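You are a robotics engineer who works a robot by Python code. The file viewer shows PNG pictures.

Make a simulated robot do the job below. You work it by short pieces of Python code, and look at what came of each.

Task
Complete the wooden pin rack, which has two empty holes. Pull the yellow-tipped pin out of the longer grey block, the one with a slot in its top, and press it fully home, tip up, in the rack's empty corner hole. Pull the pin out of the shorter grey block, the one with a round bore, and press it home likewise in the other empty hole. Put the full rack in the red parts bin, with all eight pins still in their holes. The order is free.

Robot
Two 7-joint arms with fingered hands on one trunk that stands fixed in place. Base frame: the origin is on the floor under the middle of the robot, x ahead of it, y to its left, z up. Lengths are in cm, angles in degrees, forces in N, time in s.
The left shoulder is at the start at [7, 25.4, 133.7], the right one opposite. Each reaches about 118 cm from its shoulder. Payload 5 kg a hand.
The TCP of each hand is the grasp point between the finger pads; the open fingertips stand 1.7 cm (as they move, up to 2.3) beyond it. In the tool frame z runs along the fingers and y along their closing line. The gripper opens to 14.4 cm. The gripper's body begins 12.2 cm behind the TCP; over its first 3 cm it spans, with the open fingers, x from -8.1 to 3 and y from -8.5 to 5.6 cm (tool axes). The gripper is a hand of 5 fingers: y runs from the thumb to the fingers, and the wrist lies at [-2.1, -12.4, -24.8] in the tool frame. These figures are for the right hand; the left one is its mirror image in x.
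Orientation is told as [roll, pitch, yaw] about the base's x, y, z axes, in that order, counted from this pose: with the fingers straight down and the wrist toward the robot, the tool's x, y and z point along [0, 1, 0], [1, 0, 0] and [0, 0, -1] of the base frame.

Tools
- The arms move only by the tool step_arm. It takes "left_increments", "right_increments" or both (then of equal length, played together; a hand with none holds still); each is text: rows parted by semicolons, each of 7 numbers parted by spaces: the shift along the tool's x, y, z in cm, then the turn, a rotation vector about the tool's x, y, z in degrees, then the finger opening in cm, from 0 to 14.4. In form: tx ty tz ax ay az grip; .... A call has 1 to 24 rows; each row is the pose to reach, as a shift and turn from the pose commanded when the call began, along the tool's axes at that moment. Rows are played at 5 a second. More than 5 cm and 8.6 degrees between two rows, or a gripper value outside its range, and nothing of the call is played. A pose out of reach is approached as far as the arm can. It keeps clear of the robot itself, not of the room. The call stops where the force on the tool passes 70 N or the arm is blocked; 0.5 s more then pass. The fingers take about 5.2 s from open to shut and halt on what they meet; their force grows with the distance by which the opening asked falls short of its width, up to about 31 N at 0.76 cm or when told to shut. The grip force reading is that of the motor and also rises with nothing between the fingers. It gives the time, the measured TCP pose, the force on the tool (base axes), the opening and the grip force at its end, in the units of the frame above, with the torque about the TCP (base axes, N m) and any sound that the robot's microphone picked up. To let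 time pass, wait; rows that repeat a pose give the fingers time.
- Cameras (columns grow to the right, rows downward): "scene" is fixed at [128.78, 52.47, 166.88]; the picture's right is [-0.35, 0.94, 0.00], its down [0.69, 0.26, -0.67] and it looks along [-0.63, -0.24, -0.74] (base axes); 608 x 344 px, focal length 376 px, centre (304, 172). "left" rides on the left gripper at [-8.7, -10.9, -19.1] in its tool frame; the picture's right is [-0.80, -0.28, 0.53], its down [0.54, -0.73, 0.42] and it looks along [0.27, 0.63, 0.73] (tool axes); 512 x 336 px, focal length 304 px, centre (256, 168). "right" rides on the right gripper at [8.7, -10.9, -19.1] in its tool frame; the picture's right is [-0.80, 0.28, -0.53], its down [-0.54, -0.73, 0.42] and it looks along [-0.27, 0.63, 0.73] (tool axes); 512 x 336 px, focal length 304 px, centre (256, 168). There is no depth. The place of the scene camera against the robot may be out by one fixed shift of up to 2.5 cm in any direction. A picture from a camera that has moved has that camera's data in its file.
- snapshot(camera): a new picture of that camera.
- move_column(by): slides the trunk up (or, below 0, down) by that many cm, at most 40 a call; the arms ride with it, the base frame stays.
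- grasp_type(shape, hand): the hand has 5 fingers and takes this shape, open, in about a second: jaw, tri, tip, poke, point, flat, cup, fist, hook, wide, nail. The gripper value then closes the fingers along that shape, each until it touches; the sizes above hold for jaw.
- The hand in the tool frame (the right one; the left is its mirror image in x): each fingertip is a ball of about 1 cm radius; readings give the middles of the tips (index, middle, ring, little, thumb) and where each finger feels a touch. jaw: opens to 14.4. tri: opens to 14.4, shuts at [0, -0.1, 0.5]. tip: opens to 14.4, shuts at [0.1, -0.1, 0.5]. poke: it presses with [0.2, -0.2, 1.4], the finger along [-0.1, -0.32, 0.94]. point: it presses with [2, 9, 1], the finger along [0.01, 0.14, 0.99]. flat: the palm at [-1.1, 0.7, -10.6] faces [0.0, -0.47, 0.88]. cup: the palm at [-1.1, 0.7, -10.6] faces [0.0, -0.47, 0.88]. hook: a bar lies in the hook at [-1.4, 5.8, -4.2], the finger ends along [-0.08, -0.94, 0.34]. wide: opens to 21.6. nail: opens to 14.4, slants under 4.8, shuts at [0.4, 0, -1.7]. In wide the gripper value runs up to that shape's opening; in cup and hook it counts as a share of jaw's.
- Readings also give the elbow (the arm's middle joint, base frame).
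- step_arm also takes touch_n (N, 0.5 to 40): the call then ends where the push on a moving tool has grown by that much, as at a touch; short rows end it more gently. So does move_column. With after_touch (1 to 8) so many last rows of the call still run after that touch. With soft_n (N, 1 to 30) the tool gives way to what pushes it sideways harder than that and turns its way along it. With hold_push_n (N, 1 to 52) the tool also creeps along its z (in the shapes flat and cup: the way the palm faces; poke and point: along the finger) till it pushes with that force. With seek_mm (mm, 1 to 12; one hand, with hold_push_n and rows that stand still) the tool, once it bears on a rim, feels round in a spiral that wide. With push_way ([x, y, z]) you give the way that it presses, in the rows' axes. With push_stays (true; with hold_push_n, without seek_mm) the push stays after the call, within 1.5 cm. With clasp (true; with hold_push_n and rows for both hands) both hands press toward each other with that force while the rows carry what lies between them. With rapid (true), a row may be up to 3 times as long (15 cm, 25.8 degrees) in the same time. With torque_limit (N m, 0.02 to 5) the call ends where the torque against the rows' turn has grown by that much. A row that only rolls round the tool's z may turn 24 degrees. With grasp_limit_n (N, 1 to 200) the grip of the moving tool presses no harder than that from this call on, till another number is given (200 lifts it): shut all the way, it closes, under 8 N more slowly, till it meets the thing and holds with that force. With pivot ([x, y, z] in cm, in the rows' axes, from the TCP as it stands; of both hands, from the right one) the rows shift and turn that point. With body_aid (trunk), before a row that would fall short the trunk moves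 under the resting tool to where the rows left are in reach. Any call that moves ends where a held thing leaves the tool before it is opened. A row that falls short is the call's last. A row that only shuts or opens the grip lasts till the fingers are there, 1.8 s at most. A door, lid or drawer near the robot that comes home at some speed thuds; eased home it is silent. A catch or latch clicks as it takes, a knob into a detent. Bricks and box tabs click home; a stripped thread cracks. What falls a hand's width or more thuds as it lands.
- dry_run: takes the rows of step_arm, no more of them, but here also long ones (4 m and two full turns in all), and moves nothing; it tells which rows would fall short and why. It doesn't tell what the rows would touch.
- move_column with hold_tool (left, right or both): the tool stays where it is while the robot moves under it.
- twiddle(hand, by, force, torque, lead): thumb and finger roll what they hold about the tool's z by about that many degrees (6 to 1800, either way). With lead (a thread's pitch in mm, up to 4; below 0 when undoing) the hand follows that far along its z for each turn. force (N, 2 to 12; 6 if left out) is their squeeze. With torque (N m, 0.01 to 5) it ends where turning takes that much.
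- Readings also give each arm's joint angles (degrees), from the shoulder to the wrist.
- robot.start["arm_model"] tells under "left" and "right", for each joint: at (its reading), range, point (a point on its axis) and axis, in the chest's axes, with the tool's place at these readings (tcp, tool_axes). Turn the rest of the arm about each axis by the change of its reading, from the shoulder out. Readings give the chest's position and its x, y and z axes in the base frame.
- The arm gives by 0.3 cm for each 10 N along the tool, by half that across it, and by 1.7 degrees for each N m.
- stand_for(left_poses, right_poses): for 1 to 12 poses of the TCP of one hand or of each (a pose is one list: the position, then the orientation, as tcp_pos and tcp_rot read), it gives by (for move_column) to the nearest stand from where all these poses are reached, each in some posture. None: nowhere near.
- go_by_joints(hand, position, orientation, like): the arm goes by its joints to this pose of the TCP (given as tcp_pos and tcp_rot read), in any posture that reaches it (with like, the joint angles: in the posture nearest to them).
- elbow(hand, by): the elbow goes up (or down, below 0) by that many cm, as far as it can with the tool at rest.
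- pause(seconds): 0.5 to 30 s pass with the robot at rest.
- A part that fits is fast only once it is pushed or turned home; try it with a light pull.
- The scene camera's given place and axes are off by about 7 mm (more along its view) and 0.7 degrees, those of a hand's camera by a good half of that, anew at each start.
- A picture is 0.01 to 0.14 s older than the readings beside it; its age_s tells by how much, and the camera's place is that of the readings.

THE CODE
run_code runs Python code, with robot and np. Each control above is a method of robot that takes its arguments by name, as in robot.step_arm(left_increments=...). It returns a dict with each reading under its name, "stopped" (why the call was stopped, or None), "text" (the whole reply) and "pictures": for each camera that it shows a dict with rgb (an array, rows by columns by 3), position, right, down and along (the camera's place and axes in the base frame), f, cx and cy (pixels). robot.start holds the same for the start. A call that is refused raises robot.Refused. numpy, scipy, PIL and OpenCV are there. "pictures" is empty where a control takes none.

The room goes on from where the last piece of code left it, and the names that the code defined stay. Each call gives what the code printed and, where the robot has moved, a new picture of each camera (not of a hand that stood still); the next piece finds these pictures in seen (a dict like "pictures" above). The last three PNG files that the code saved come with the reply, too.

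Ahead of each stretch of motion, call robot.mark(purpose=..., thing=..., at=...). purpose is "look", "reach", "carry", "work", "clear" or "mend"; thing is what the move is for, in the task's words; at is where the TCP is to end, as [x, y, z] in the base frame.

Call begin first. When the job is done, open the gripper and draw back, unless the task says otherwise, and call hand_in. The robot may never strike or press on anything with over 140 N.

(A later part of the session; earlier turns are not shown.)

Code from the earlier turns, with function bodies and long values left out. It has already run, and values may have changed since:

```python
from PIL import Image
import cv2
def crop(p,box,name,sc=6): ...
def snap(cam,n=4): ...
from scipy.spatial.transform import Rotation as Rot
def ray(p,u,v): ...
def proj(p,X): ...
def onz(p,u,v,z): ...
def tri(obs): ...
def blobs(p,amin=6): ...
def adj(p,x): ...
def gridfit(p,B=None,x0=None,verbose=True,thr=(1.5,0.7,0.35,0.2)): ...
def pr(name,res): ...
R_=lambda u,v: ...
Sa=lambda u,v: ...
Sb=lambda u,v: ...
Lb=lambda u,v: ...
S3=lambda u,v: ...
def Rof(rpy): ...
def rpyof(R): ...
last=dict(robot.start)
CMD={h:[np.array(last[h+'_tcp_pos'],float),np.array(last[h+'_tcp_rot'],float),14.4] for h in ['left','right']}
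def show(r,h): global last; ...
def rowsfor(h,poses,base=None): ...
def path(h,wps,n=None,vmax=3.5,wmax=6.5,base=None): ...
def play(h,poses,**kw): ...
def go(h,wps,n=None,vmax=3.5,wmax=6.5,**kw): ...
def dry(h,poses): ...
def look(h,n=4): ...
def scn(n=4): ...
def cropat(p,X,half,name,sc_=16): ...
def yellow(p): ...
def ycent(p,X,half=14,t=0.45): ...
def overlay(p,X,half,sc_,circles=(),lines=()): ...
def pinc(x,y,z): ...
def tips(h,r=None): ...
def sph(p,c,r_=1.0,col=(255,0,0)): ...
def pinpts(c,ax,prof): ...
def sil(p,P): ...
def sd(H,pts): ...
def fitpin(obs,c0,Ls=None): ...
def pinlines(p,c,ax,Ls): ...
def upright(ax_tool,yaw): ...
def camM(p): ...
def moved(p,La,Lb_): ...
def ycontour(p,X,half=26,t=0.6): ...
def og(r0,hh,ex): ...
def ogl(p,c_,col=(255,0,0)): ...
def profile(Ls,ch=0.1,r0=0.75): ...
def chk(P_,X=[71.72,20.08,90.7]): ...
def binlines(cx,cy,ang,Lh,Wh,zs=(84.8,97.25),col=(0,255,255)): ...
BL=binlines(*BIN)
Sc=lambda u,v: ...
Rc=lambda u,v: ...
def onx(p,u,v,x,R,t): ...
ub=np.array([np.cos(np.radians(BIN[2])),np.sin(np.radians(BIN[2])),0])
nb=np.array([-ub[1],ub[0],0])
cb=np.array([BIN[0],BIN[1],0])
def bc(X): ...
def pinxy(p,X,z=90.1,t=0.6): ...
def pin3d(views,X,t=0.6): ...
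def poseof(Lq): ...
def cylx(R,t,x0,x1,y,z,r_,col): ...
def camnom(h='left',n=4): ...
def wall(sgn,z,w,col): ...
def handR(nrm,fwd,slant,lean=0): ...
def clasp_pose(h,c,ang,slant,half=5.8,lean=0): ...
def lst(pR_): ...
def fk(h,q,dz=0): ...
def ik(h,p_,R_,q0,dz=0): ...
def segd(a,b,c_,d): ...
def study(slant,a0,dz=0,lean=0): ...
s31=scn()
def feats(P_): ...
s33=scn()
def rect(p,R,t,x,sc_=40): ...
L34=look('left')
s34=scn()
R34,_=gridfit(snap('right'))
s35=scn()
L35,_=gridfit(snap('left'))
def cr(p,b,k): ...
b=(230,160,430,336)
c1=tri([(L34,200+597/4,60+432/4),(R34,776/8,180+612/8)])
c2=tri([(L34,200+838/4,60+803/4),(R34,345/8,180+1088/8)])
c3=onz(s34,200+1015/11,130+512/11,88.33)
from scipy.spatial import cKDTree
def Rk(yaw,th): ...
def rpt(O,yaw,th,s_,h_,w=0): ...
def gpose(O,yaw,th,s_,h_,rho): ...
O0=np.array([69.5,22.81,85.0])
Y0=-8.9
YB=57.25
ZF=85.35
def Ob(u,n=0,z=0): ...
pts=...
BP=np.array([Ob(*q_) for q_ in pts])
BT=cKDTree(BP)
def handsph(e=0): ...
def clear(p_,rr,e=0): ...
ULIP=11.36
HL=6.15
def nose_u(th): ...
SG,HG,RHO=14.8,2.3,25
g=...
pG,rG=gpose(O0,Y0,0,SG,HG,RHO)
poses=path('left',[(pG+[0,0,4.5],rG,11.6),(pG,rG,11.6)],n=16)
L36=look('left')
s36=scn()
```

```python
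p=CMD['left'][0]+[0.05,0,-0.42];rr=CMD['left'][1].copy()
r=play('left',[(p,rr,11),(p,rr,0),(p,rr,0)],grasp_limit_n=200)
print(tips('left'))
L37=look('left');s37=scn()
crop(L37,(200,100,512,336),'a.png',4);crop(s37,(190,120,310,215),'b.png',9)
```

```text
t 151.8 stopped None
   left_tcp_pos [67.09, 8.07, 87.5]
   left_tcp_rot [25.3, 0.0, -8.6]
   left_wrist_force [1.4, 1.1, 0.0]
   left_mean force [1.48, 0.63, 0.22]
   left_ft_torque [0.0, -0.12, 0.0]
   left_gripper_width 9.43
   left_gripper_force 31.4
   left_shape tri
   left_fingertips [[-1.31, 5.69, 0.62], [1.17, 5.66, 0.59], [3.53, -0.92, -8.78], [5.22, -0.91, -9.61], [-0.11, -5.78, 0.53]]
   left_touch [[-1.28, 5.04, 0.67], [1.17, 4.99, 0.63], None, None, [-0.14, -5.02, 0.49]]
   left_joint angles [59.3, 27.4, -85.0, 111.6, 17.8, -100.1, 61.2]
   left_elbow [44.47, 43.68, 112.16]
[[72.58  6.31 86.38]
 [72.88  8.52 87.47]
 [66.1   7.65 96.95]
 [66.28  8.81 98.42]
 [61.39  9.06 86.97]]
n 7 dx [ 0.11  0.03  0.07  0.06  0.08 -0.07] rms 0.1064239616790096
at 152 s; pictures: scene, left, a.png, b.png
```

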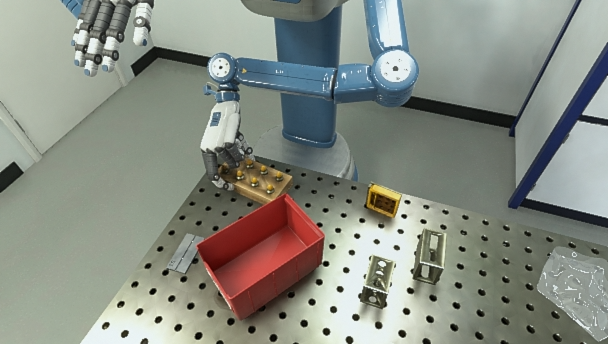

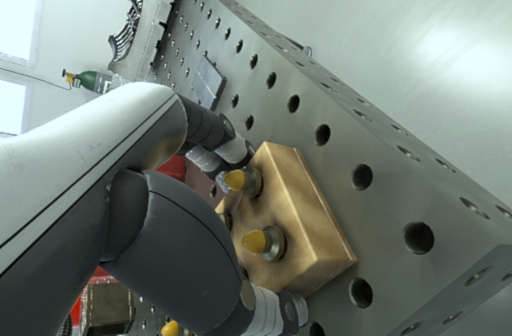

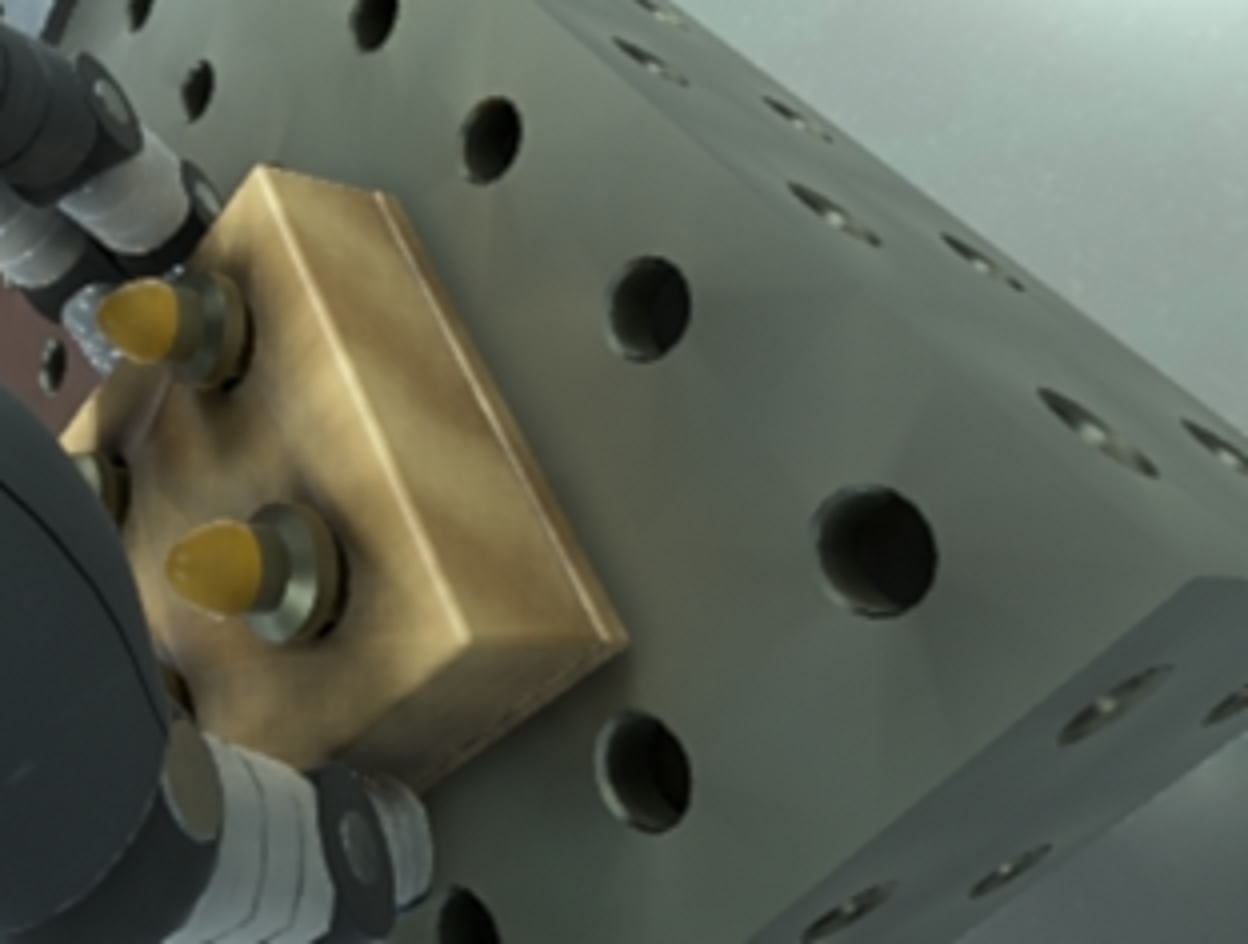

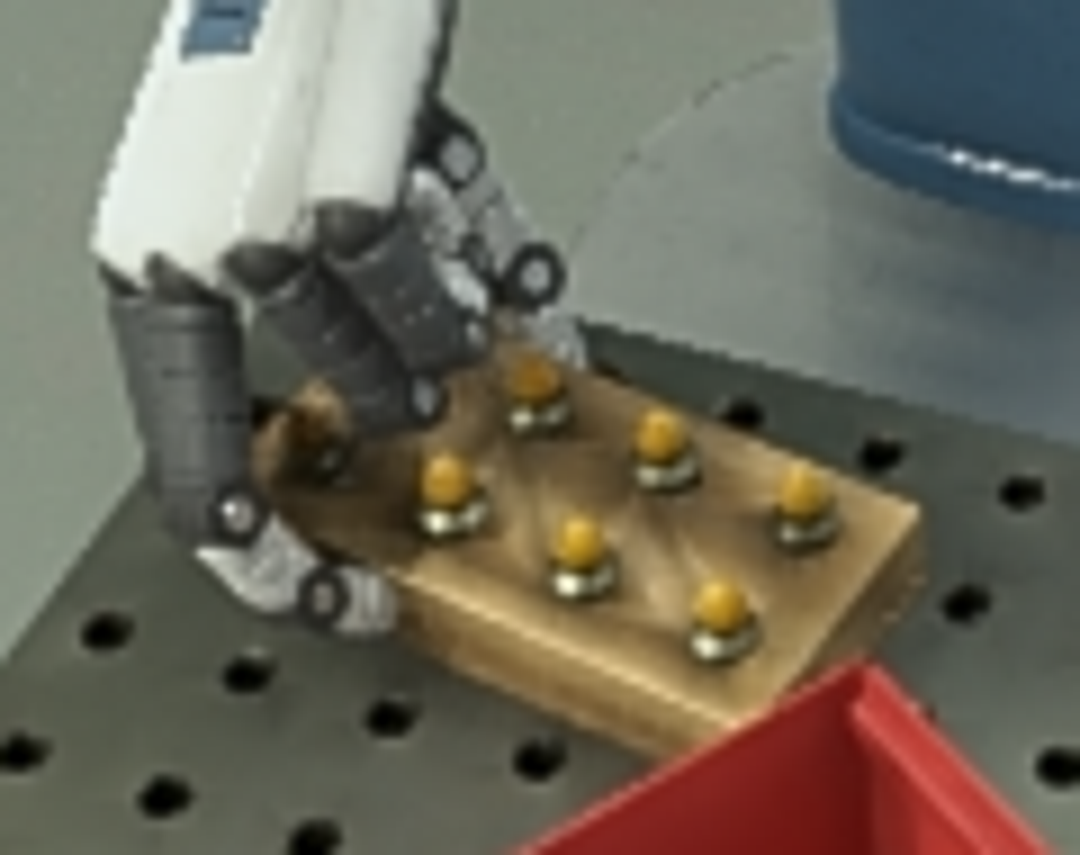

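```python
robot.mark(purpose='carry',thing='the full rack, to the red parts bin',at=list(gpose(Ob(nose_u(62)),YB,62,SG,2.0,RHO)[0]))
p=CMD['left'][0].copy();rr=CMD['left'][1].copy()
r=play('left',[(p+[0,0,z],rr,0) for z in [0.2,0.5,0.9,1.3,1.7,2.0,2.0,2.0]])
L38=look('left');s38=scn()
b=(200,120,400,336)
Image.fromarray(np.hstack([cr(L37,b,4),cr(L38,b,4)])).save('a.png');crop(s38,(190,120,310,215),'b.png',9)
```

```text
t 153.5 stopped None
   left_tcp_pos [67.08, 8.05, 89.42]
   left_tcp_rot [25.1, 0.2, -8.9]
   left_wrist_force [-0.5, -0.4, -7.8]
   left_mean force [0.32, -0.39, -8.61]
   left_ft_torque [-0.18, -0.08, -0.02]
   left_gripper_width 9.32
   left_gripper_force 30.9
   left_shape tri
   left_fingertips [[-1.31, 5.69, 0.62], [1.17, 5.66, 0.59], [3.51, -0.68, -9.19], [5.19, -0.86, -10.01], [-0.26, -5.8, 0.54]]
   left_touch [[-1.28, 5.01, 0.65], [1.18, 5.01, 0.59], None, None, [-0.31, -5.0, 0.45]]
   left_joint angles [60.1, 27.6, -83.7, 112.9, 19.1, -101.5, 60.2]
   left_elbow [44.36, 43.55, 112.83]
n 9 dx [ 0.05  0.03  0.28 -0.02  0.05 -0.16] rms 0.12733322098583974
at 154 s; pictures: scene, left, a.png, b.png
```

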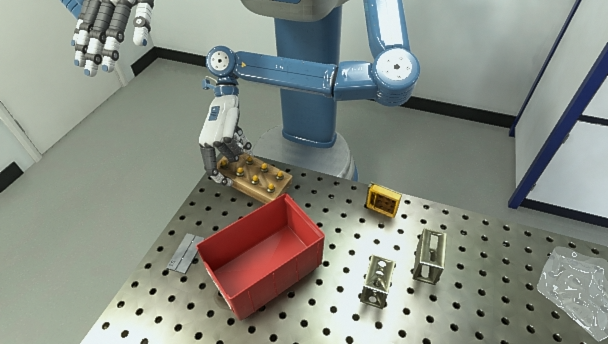

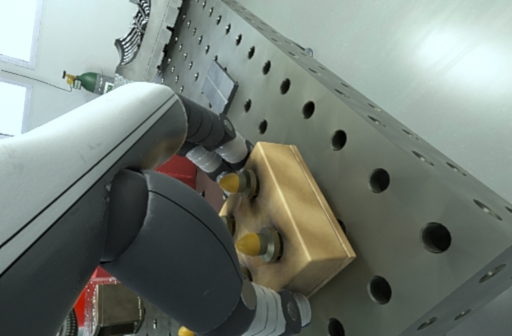

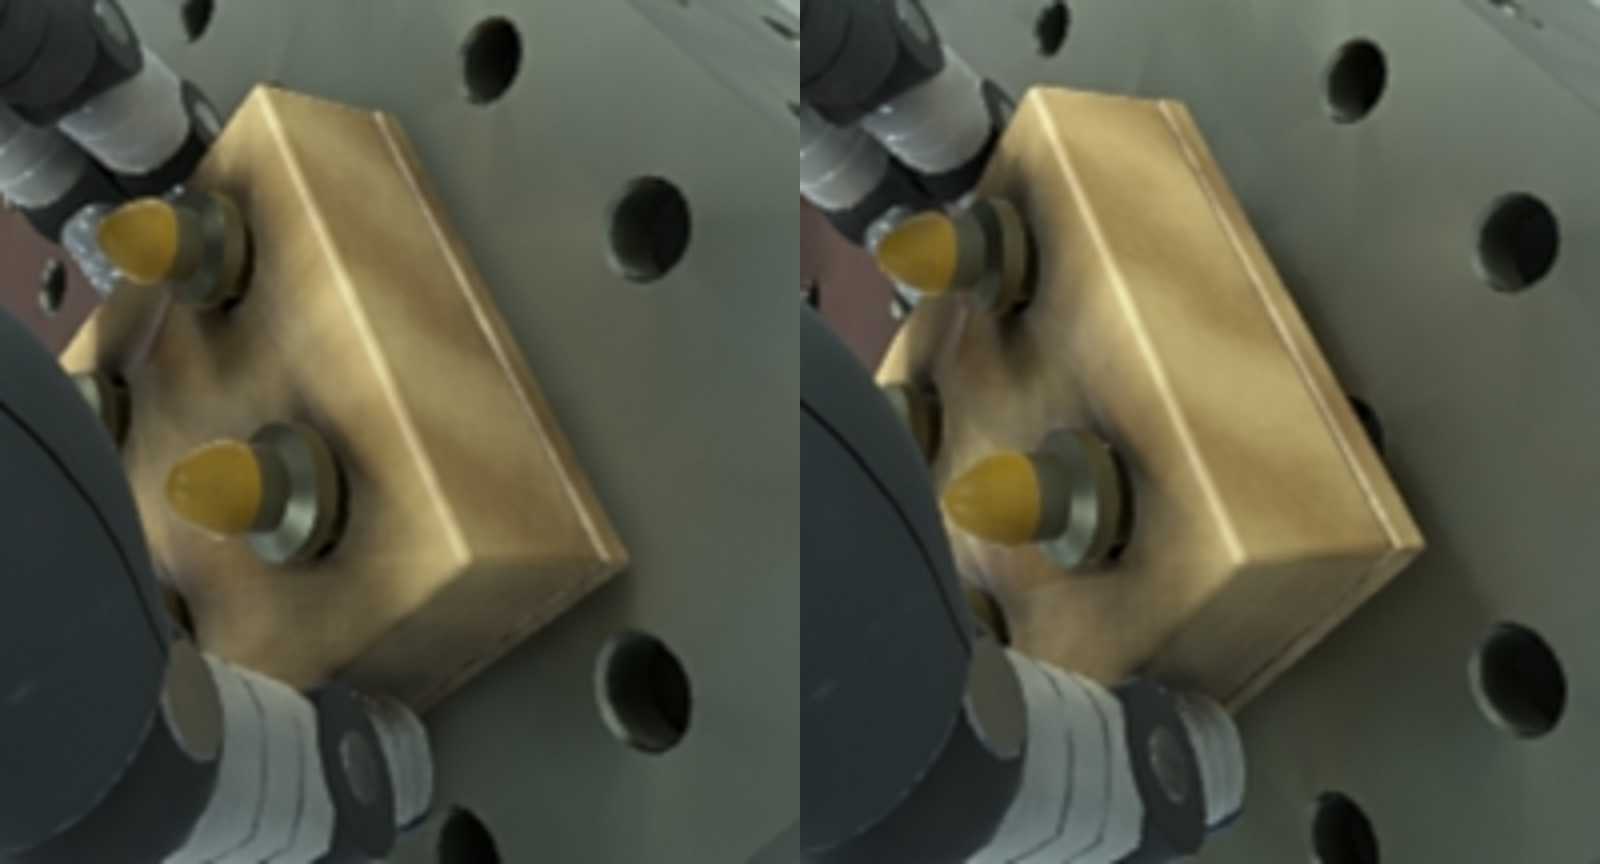

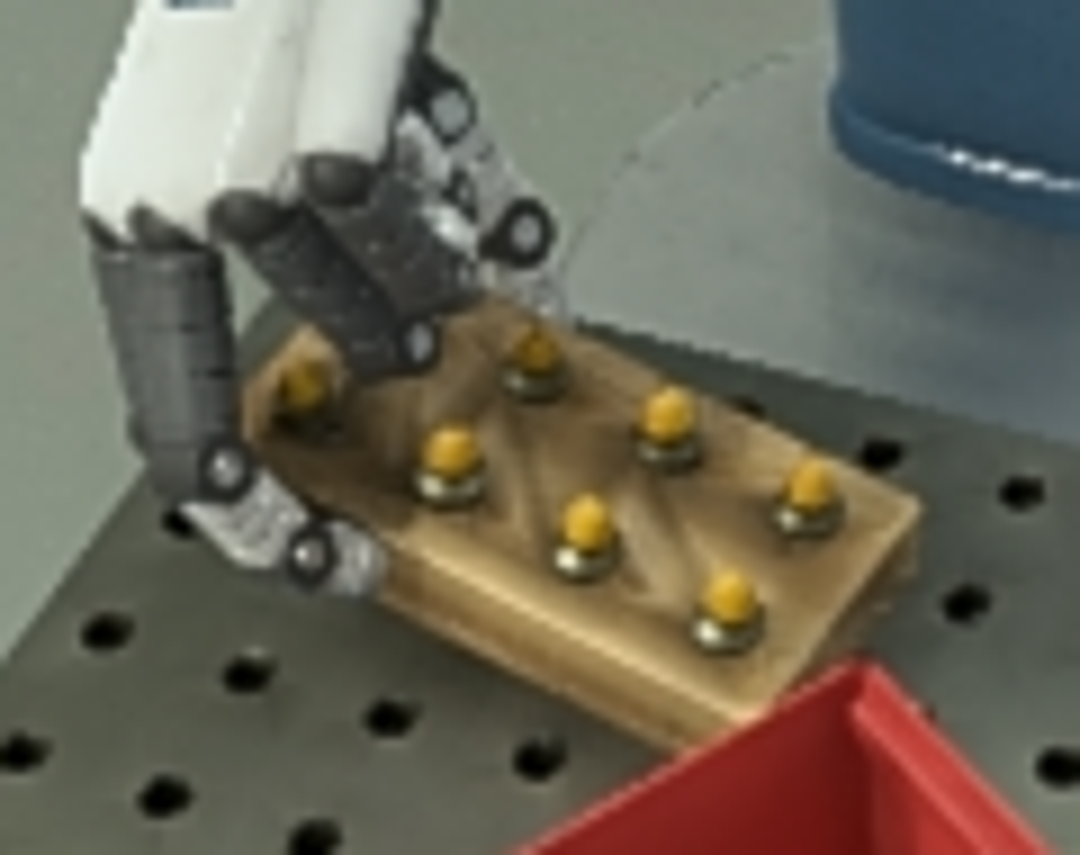

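```python
r=robot.pause(seconds=2);show(r,'left')
L39=look('left')
def flow(A_,B_,box):
    a=cv2.cvtColor(A_['rgb'].astype('uint8'),cv2.COLOR_RGB2GRAY);b_=cv2.cvtColor(B_['rgb'].astype('uint8'),cv2.COLOR_RGB2GRAY)
    p0=np.array(box,np.float32).reshape(-1,1,2);p1,st,er=cv2.calcOpticalFlowPyrLK(a,b_,p0,None,winSize=(15,15),maxLevel=2)
    return (p1-p0).reshape(-1,2)
print(flow(L38,L39,[(259,143),(310,260),(354,256),(295,146),(248,244)]))
```

```text
t 155.5 stopped None
   left_tcp_pos [67.08, 8.05, 89.42]
   left_tcp_rot [25.2, 0.1, -8.8]
   left_wrist_force [-1.0, -1.2, -7.8]
   left_mean force [-0.46, -0.61, -8.15]
   left_ft_torque [-0.21, -0.07, 0.05]
   left_gripper_width 9.32
   left_gripper_force 30.9
   left_shape tri
   left_fingertips [[-1.31, 5.69, 0.62], [1.17, 5.66, 0.59], [3.64, -0.62, -9.31], [5.19, -0.86, -10.01], [-0.19, -5.8, 0.51]]
   left_touch [[-1.35, 5.05, 0.57], [1.22, 5.05, 0.61], None, None, [-0.24, -4.95, 0.46]]
   left_joint angles [60.1, 27.5, -83.7, 112.8, 19.1, -101.6, 60.3]
   left_elbow [44.36, 43.55, 112.83]
n 9 dx [ 0.09  0.02  0.18 -0.17  0.14 -0.08] rms 0.15512342421570346
[[-0.42  0.31]
 [-1.12  0.75]
 [-1.02  1.02]
 [ 0.06  0.7 ]
 [-1.52  0.87]]
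at 156 s; pictures: scene
```

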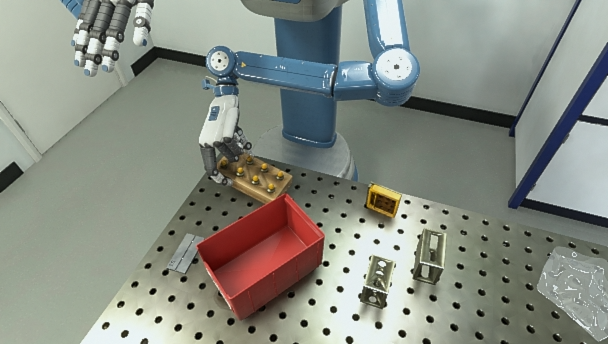

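```python
def rackpts():
    P=[]
    for s_ in np.arange(0,20.01,0.2):
        for w in (-5,5):
            for h_ in (0,3.5): P.append((w,-s_,h_))
    for w in np.arange(-5,5.01,0.25):
        for h_ in (0,3.5): P+=[(w,0,h_),(w,-20,h_)]
    for s_ in (2.5,7.5,12.5,17.5):
        for w in (-2.5,2.5): P+=[(w,-s_+0.6,6.6),(w*1.25,-s_+1.2,5.4)]
    return np.array(P)
RP=rackpts()
def rclear(O,yaw,th):
    X=RP@Rk(yaw,th).T+O-Ob(0);n_=X@nb;u_=X@ub;z=X[:,2];m=(z<12.15)&(u_<11.85)
    hw=6.72+0.46*z/12.1
    return round((hw-n_)[m].min(),2),round((hw+n_)[m].min(),2)
YP=YB-90
for s_,rho,th in [(10.4,30,56),(10.4,33,56),(10.4,33,58),(10.6,33,56),(10.4,33,60)]:
    n0=-7.18+12.05/np.tan(np.radians(th));O=Ob(0.5,n0+0.1);g=gpose(O,YP,th,s_,2.15,rho)
    print(s_,rho,th,round(n0,2),rclear(O,YP,th),clear(*g),min(clear(*g,1).values()))
for th in (62,65,68):
    print(th,[(ph,rclear(Ob(1,0),YP+ph,th)) for ph in (0,15,30,45,60,75,90)])
th=57;O=Ob(0.5,-7.18+12.05/np.tan(np.radians(th)))
g=[gpose(O0,Y0,0,10.5,2.15,33),gpose(O0+[0,0,14],Y0,0,10.5,2.15,33),gpose(O+[0,0,13],YP,th,10.5,2.15,33),gpose(O,YP,th,10.5,2.15,33),gpose(O,YP,th,17.8,2,20),gpose(Ob(1,0.5),YP+45,67,17.8,2,20),gpose(Ob(1),YB,60,17.8,2,20),gpose(Ob(1),YB,31,17.8,2,20)]
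for a in g[4:]: print(clear(*a))
dry('left',[(a,b_,10) for a,b_ in g])
```

```text
10.4 30 56 0.95 (np.float64(1.46), np.float64(0.06)) {'index': 1.95, 'middle': 4.12, 'thumb': 3.01, 'ring': 2.36, 'little': 0.24} 0.24
10.4 33 56 0.95 (np.float64(1.46), np.float64(0.06)) {'index': 1.93, 'middle': 4.15, 'thumb': 3.01, 'ring': 2.67, 'little': 0.72} 0.72
10.4 33 58 0.35 (np.float64(1.87), np.float64(0.1)) {'index': 1.7, 'middle': 3.88, 'thumb': 2.76, 'ring': 2.76, 'little': 0.67} 0.67
10.6 33 56 0.95 (np.float64(1.46), np.float64(0.06)) {'index': 1.82, 'middle': 4.05, 'thumb': 2.9, 'ring': 2.84, 'little': 0.92} 0.92
10.4 33 60 -0.22 (np.float64(2.27), np.float64(0.06)) {'index': 1.5, 'middle': 3.64, 'thumb': 2.55, 'ring': 2.78, 'little': 0.61} 0.61
62 [(0, (np.float64(1.97), np.float64(0.79))), (15, (np.float64(1.49), np.float64(-0.28))), (30, (np.float64(1.38), np.float64(-0.85))), (45, (np.float64(1.06), np.float64(-0.87))), (60, (np.float64(0.91), np.float64(-0.35))), (75, (np.float64(1.15), np.float64(0.69))), (90, (np.float64(1.72), np.float64(1.72)))]
65 [(0, (np.float64(1.71), np.float64(1.52))), (15, (np.float64(1.24), np.float64(0.42))), (30, (np.float64(1.16), np.float64(-0.22))), (45, (np.float64(1.0), np.float64(-0.36))), (60, (np.float64(0.86), np.float64(0.02))), (75, (np.float64(1.13), np.float64(0.89))), (90, (np.float64(1.72), np.float64(1.72)))]
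68 [(0, (np.float64(1.47), np.float64(2.31))), (15, (np.float64(1.01), np.float64(1.18))), (30, (np.float64(0.95), np.float64(0.46))), (45, (np.float64(0.94), np.float64(0.2))), (60, (np.float64(0.82), np.float64(0.41))), (75, (np.float64(1.1), np.float64(1.09))), (90, (np.float64(1.72), np.float64(1.72)))]
{'index': 3.64, 'middle': 2.14, 'thumb': 2.87, 'ring': 7.85, 'little': 6.11}
{'index': 7.6, 'middle': 5.22, 'thumb': 4.0, 'ring': 5.17, 'little': 4.03}
{'index': 4.22, 'middle': 2.71, 'thumb': 3.51, 'ring': 5.9, 'little': 6.14}
{'index': 3.1, 'middle': 0.54, 'thumb': 1.78, 'ring': 3.85, 'little': 5.48}
every row is in reach
left fingertips at the last pose, as now bent (base frame): [[107.9, 23.0, 96.7], [105.8, 24.4, 96.2], [98.9, 21.3, 105.4], [97.3, 22.0, 105.8], [100.8, 14.0, 96.5]]
at 156 s; pictures: scene
```

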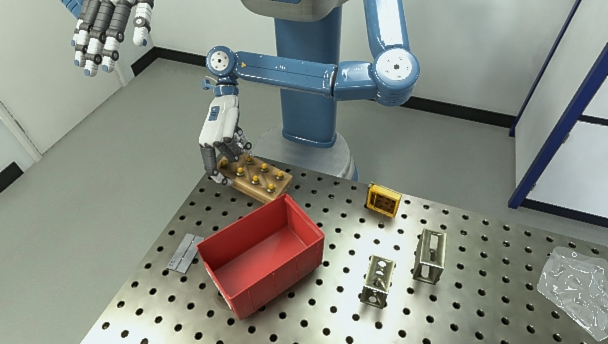

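```python
SG,HG,RHO=10.45,2.1,33
pG,rG=gpose(O0,Y0,0,SG,HG,RHO)
robot.mark(purpose='mend',thing='the full rack, grip moved to its middle',at=list(pG))
p=CMD['left'][0].copy();rr=CMD['left'][1].copy()
off=p-np.array(last['left_tcp_pos'])-[0,0,0.08];print(off)
poses=[(p-[0,0,z],rr,0) for z in [0.4,1.0,1.5,1.85,2.0]]+[(p-[0,0,2.0],rr,11.2)]
poses+=path('left',[(pG+off,rG,11.2)],n=6,base=poses[-1])
r=play('left',poses)
print(tips('left'))
L40=look('left');s40=scn()
def racklines(O,yaw,th,dz=-0.2,col=(0,255,255),R=None):
    R=Rk(yaw,th) if R is None else R
    f=lambda w,s_,h_:np.array(O)+R@[w,-s_,h_]+[0,0,dz]
    out=[([f(-5,0,h_),f(5,0,h_),f(5,20,h_),f(-5,20,h_),f(-5,0,h_)],col) for h_ in (0,3.5)]
    return out+[([f(w,s_,0),f(w,s_,3.5)],col) for w in (-5,5) for s_ in (0,20)]
Image.fromarray(np.hstack([overlay(L40,[66.5,6,87],100,4,(),racklines(O0,Y0,0)),overlay(s40,[68,13,88],50,8,(),racklines(O0,Y0,0))])).save('a.png')
```

```text
[ 0.18 -0.08 -0.15]
t 159.4 stopped None
   left_tcp_pos [67.93, 12.27, 87.53]
   left_tcp_rot [33.5, 0.0, -8.8]
   left_wrist_force [-0.3, 1.2, 0.4]
   left_ft_torque [-0.05, -0.01, 0.0]
   left_gripper_width 11.28
   left_gripper_force 0.1
   left_shape tri
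   left_fingertips [[-1.36, 6.64, 0.64], [1.23, 6.67, 0.55], [3.47, -0.89, -8.0], [5.21, -1.11, -8.79], [0.02, -6.79, 0.42]]
   left_joint angles [61.3, 28.6, -88.7, 111.0, 15.7, -103.1, 58.0]
   left_elbow [44.71, 44.57, 113.38]
[[74.37 10.48 86.25]
 [74.72 12.56 87.75]
 [66.82 10.9  96.12]
 [66.76 11.94 97.74]
 [61.26 13.55 87.19]]
n 6 dx [ 0.11 -0.02  0.19 -0.1   0.15 -0.03] rms 0.12112345488390246
at 159 s; pictures: scene, left, a.png
```

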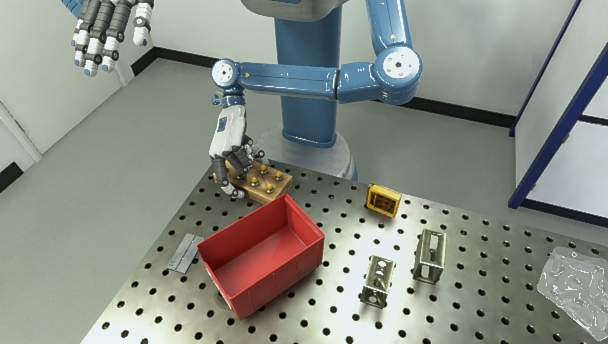

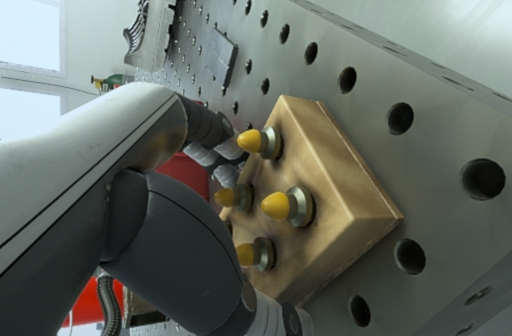

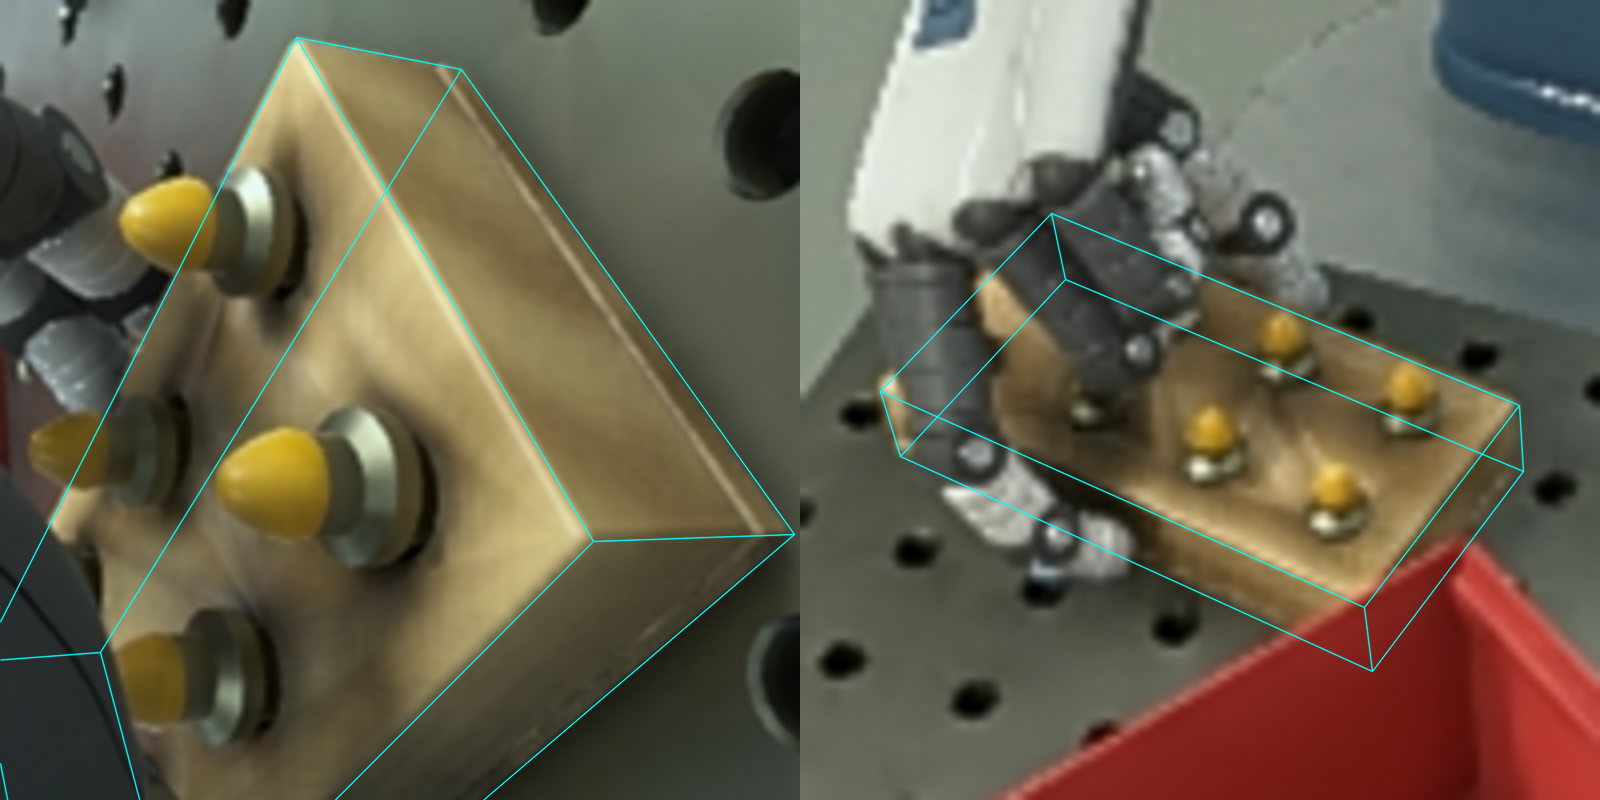

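```python
p=scn();Image.fromarray(p['rgb'].astype('uint8')).resize((1216,688),Image.BICUBIC).save('a.png')
Image.fromarray(overlay(p,Ob(0,0,5),70,7,lines=BL)).save('b.png')
q=camnom();Image.fromarray(q['rgb'].astype('uint8')).resize((1024,672),Image.BICUBIC).save('c.png')
```

```text
at 159 s; pictures: a.png, b.png, c.png
```

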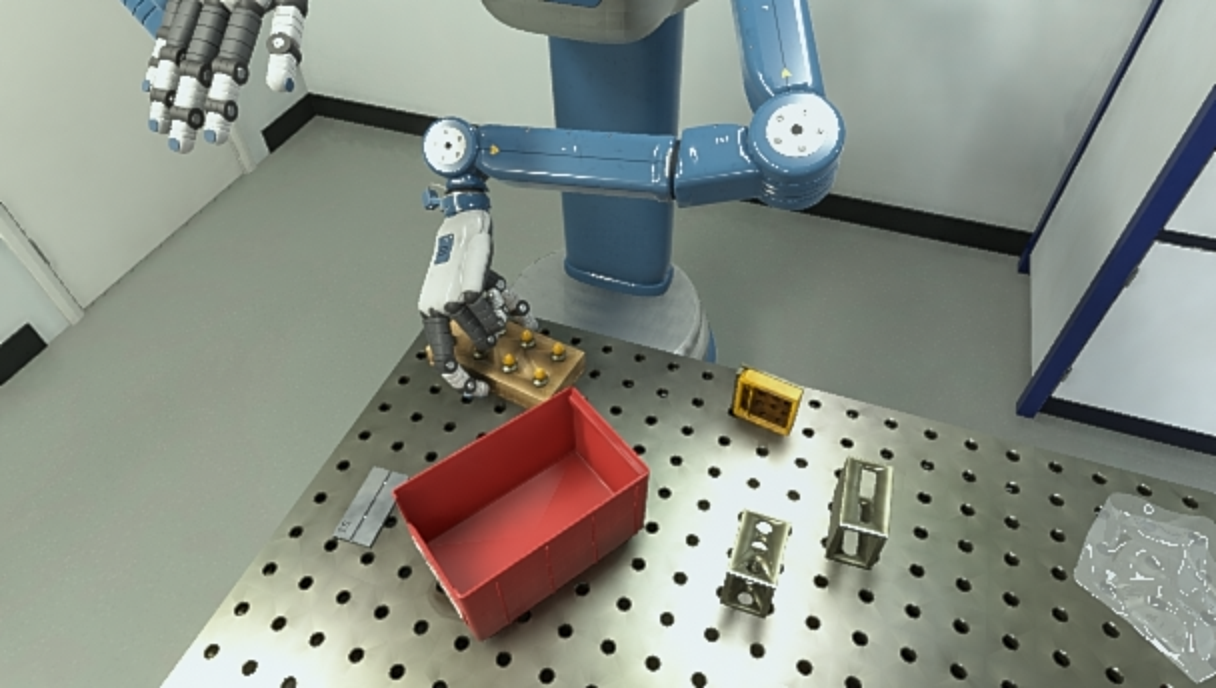

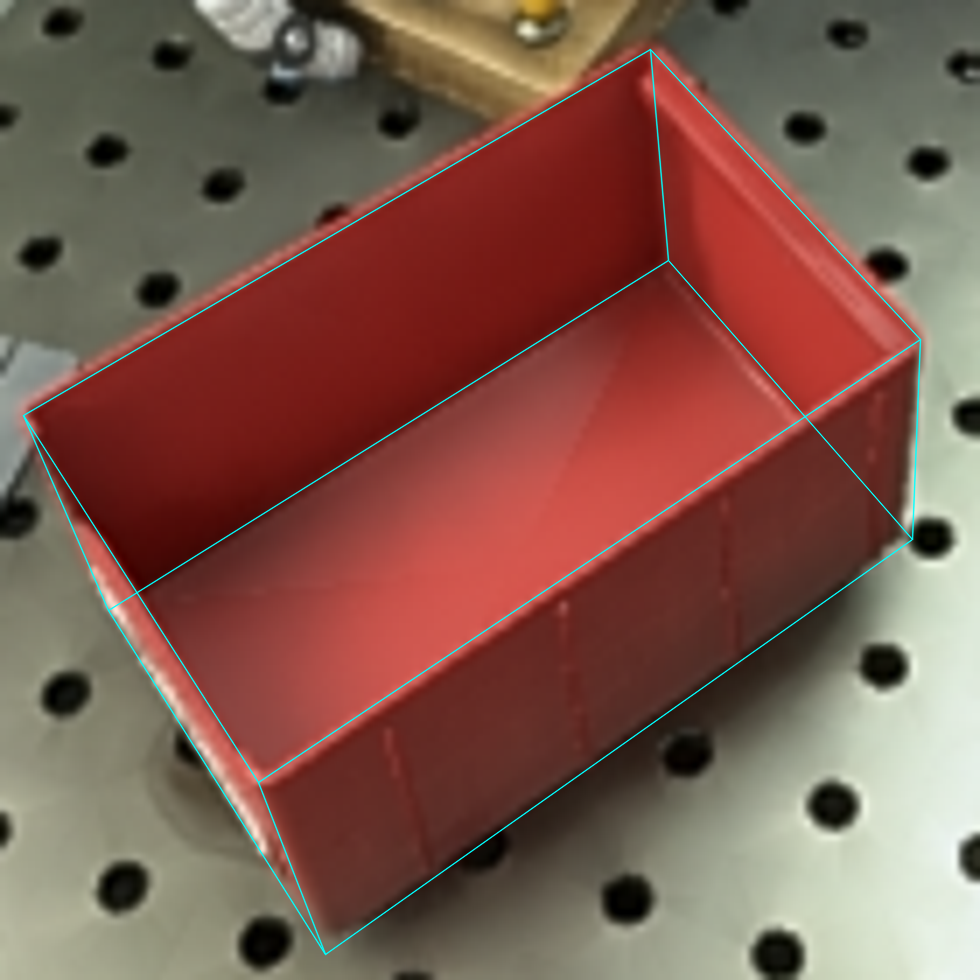

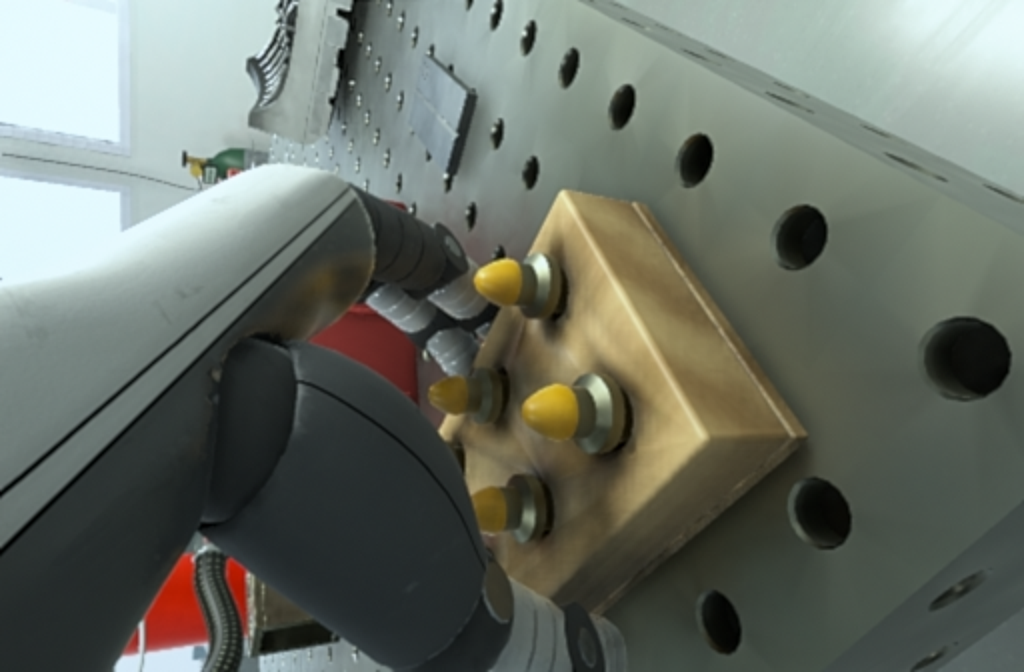

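```python
p0,r0=gpose(O0,Y0,0,SG,HG,RHO)
robot.mark(purpose='reach',thing='wooden pin rack',at=[float(x) for x in p0])
r=play('left',[(CMD['left'][0],CMD['left'][1],0)]*2)
print(tips('left'))
if r['left_gripper_force']>25:
    p1,r1=gpose(O0+[0,0,4],Y0,0,SG,HG,RHO)
    robot.mark(purpose='carry',thing='full pin rack',at=[float(x) for x in p1])
    r=go('left',[(p1,r1,0)],n=7)
    print(tips('left'))
p=scn();q=camnom()
L=racklines(O0+[0,0,4],Y0,0)
Image.fromarray(overlay(p,rpt(O0+[0,0,4],Y0,0,10,2),55,9,lines=L)).save('a.png')
Image.fromarray(overlay(q,rpt(O0+[0,0,4],Y0,0,2,2),150,3,lines=racklines(O0+[0,0,4],Y0,0))).save('b.png')
```

```text
t 161.1 stopped None
   left_tcp_pos [67.88, 12.28, 87.51]
   left_tcp_rot [33.5, 0.1, -8.8]
   left_wrist_force [-1.4, 0.1, 0.1]
   left_mean force [-0.38, -0.08, -0.09]
   left_ft_torque [0.01, 0.04, -0.01]
   left_gripper_width 9.26
   left_gripper_force 31.1
   left_shape tri
   left_fingertips [[-1.33, 5.54, 0.66], [1.21, 5.67, 0.55], [3.46, -0.92, -8.73], [5.09, -0.95, -9.62], [0.05, -5.95, 0.41]]
   left_touch [[-1.29, 4.88, 0.6], [1.2, 4.87, 0.51], None, None, [-0.04, -5.1, 0.4]]
   left_joint angles [61.3, 28.6, -88.7, 111.0, 15.8, -103.1, 57.9]
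   left_elbow [44.71, 44.57, 113.38]
[[73.24 10.7  86.22]
 [73.68 12.71 87.71]
 [66.69 10.51 96.7 ]
 [66.8  11.37 98.34]
 [62.04 13.46 87.21]]
t 163.0 stopped None
   left_tcp_pos [67.86, 12.32, 91.75]
   left_tcp_rot [33.5, 0.0, -8.8]
   left_wrist_force [-0.4, -0.4, -11.0]
   left_ft_torque [-0.06, 0.03, -0.02]
   left_gripper_width 9.25
   left_gripper_force 31.2
   left_shape tri
   left_fingertips [[-1.22, 5.57, 0.55], [1.26, 5.53, 0.61], [3.56, -0.54, -9.29], [5.19, -0.76, -9.95], [-0.2, -5.92, 0.52]]
   left_touch [[-1.29, 4.89, 0.5], [1.19, 4.82, 0.55], None, None, [-0.2, -5.13, 0.52]]
   left_joint angles [63.5, 29.1, -86.4, 114.0, 18.4, -106.1, 56.5]
   left_elbow [45.11, 45.17, 115.32]
[[ 73.26  10.76  90.62]
 [ 73.54  12.85  91.94]
 [ 67.    10.27 101.46]
 [ 66.93  11.29 102.91]
 [ 62.03  13.34  91.21]]
at 163 s; pictures: scene, left, a.png, b.png
```

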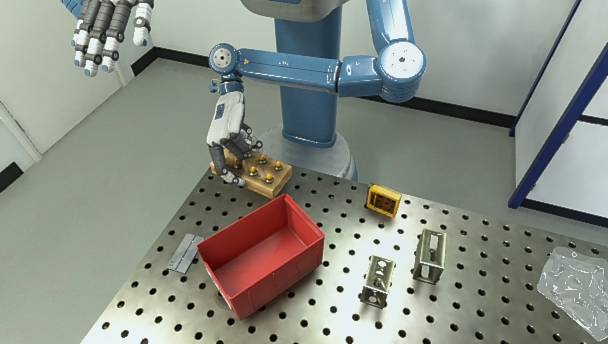

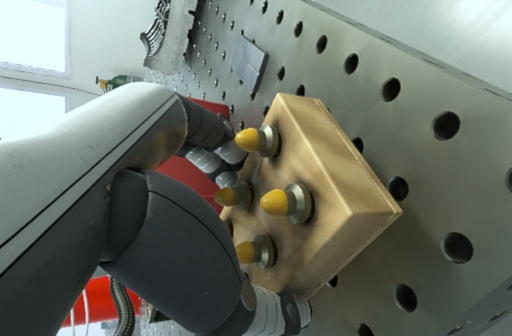

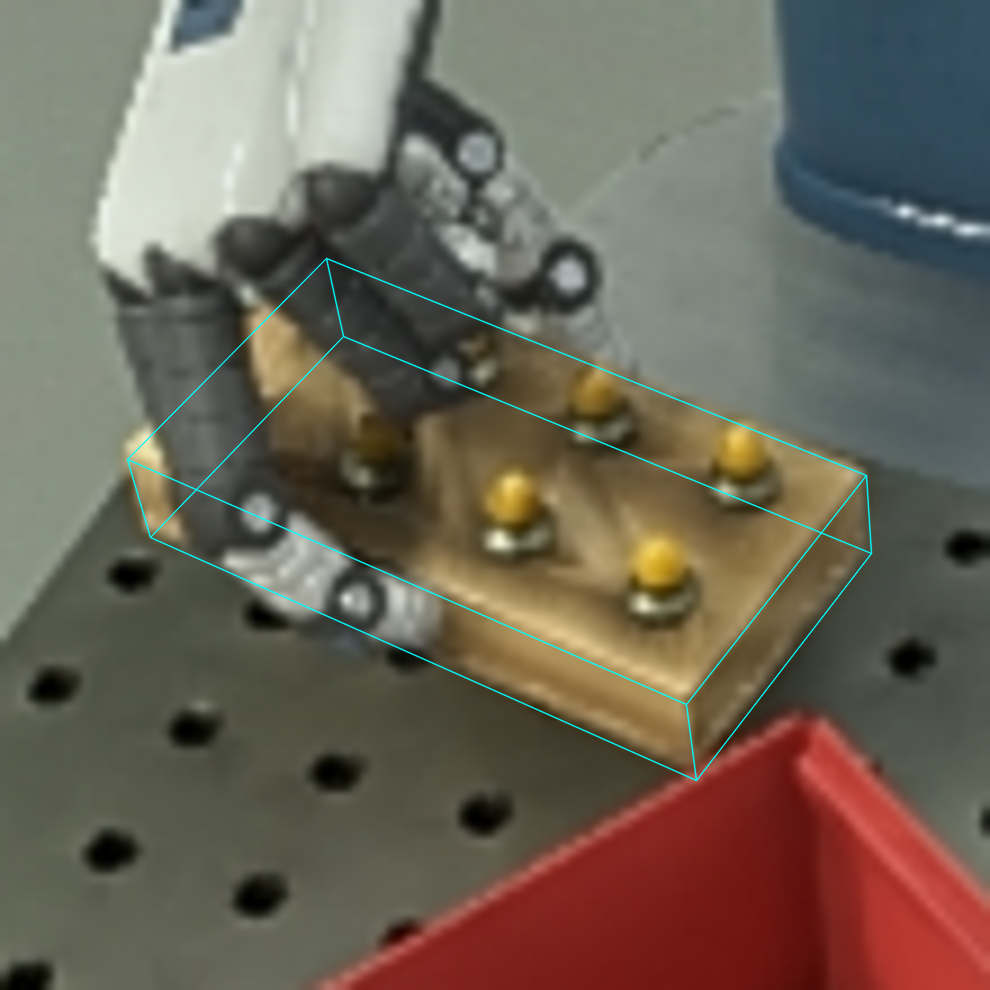

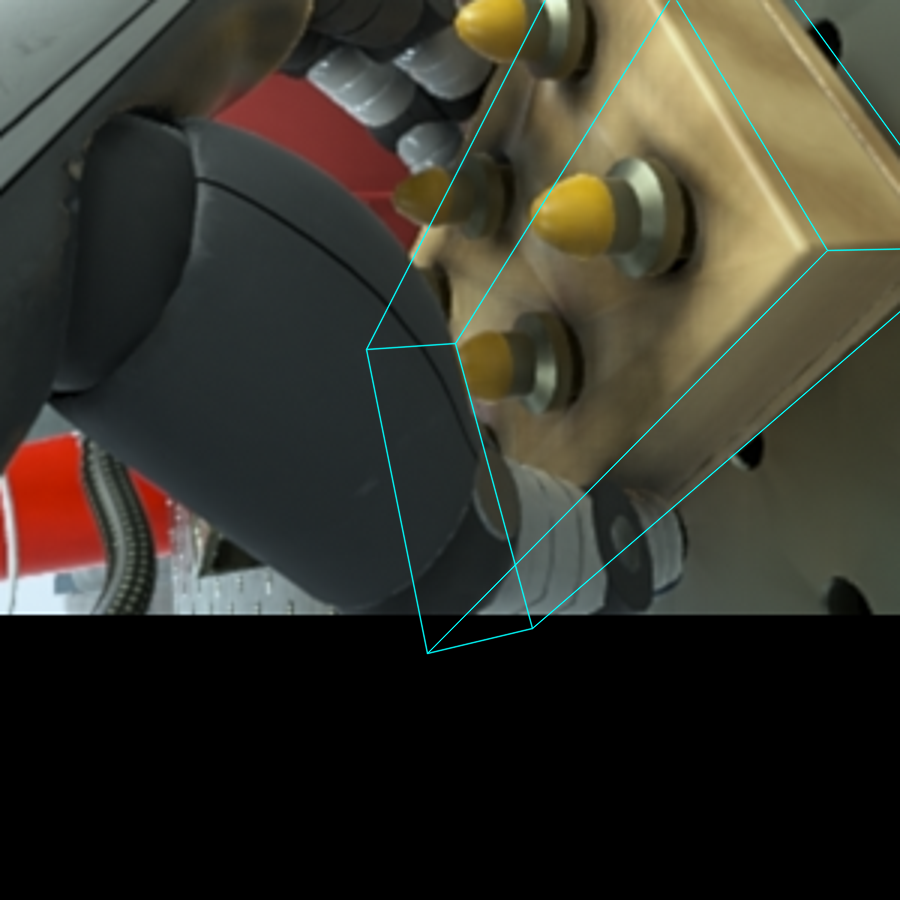

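```python
from scipy.optimize import least_squares
from scipy.ndimage import map_coordinates, gaussian_filter
def edgefit(views,O,R,it=3,rng=(5,3,2),prior=(3,10),verbose=True):
    # views: list of (pic,[(A,B) rack coords (w,s,h)])
    x=np.zeros(6);O=np.array(O,float);c=np.array([0,-10,2.])
    def T(x,P): 
        P=np.array(P,float)*[1,-1,1]
        return O+R@c+x[:3]+(P-c)@(R@Rot.from_rotvec(np.radians(x[3:])).as_matrix()).T
    for k in range(it):
        obs=[]
        for p,E in views:
            im=p['rgb'].astype(float)
            for A,B in E:
                P=np.linspace(A,B,9);uv=proj(p,T(x,P));d=uv[-1]-uv[0];Lp=np.linalg.norm(d);d/=Lp;nn=np.array([-d[1],d[0]])
                t=np.arange(-rng[k]-1,rng[k]+1.01,.1)
                for Pi,u in zip(P,uv):
                    pr_=0
                    for a in np.linspace(-Lp/16,Lp/16,5):
                        S=u+a*d+t[:,None]*nn-0.5
                        pr_=pr_+np.stack([map_coordinates(im[...,ch],[S[:,1],S[:,0]],order=1) for ch in range(3)],1)
                    g=np.linalg.norm(pr_[20:]-pr_[:-20],axis=1);j=g.argmax()
                    if 0<j<len(g)-1: obs.append((p,Pi,u+t[j+10]*nn,nn))
        f=lambda x:np.r_[[(proj(p,T(x,Pi))-u)@nn for p,Pi,u,nn in obs],x[:3]/prior[0],x[3:]/prior[1]]
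        s=least_squares(f,x,loss='soft_l1',f_scale=0.4);x=s.x
    Rn=R@Rot.from_rotvec(np.radians(x[3:])).as_matrix();On=T(x,[0,0,0])
    if verbose: print('n',len(obs),'rms',np.sqrt(np.mean(s.fun**2)).round(2),'dx',x.round(2))
    return On,Rn
EH=[((-5,19.5,0),(-5,13.5,0)),((-4.5,20,0),(4.5,20,0)),((5,20,0.6),(5,20,3.2)),((5,19.5,3.5),(5,17.8,3.5)),((-5,19.5,3.5),(-5,13,3.5)),((-5,20,0.5),(-5,20,3.2))]
ES=[((5,0.5,0),(5,8,0)),((-5,0.5,3.5),(-5,3,3.5)),((-4.5,0,0),(-2.5,0,0)),((-5,0,.5),(-5,0,3)),((5,20,.3),(5,20,3.2))]
On,Rn=edgefit([(q,EH),(p,ES)],O0+[-.15,.1,4.2],Rk(Y0,0))
print(On,Rot.from_matrix(Rn).as_euler('xyz',degrees=True))
L=racklines(On,0,0,dz=0,R=Rn)
Image.fromarray(overlay(p,rpt(On,Y0,0,10,2),55,9,lines=L)).save('a.png')
Image.fromarray(overlay(q,rpt(On,Y0,0,17,3),110,4,lines=L)).save('b.png')
print(q['position'],look('left')['position'])
```

```text
n 97 rms 0.52 dx [-0.02 -0.09 -0.24 -1.95 -0.35  1.11]
[69.14 22.77 88.62] [-1.95 -0.33 -7.79]
n 8 dx [ 0.12 -0.1   0.18  0.02  0.15  0.02] rms 0.2241594047401385
[ 54.3   -3.7  103.18] [ 54.42  -3.8  103.12]
at 163 s; pictures: a.png, b.png
```

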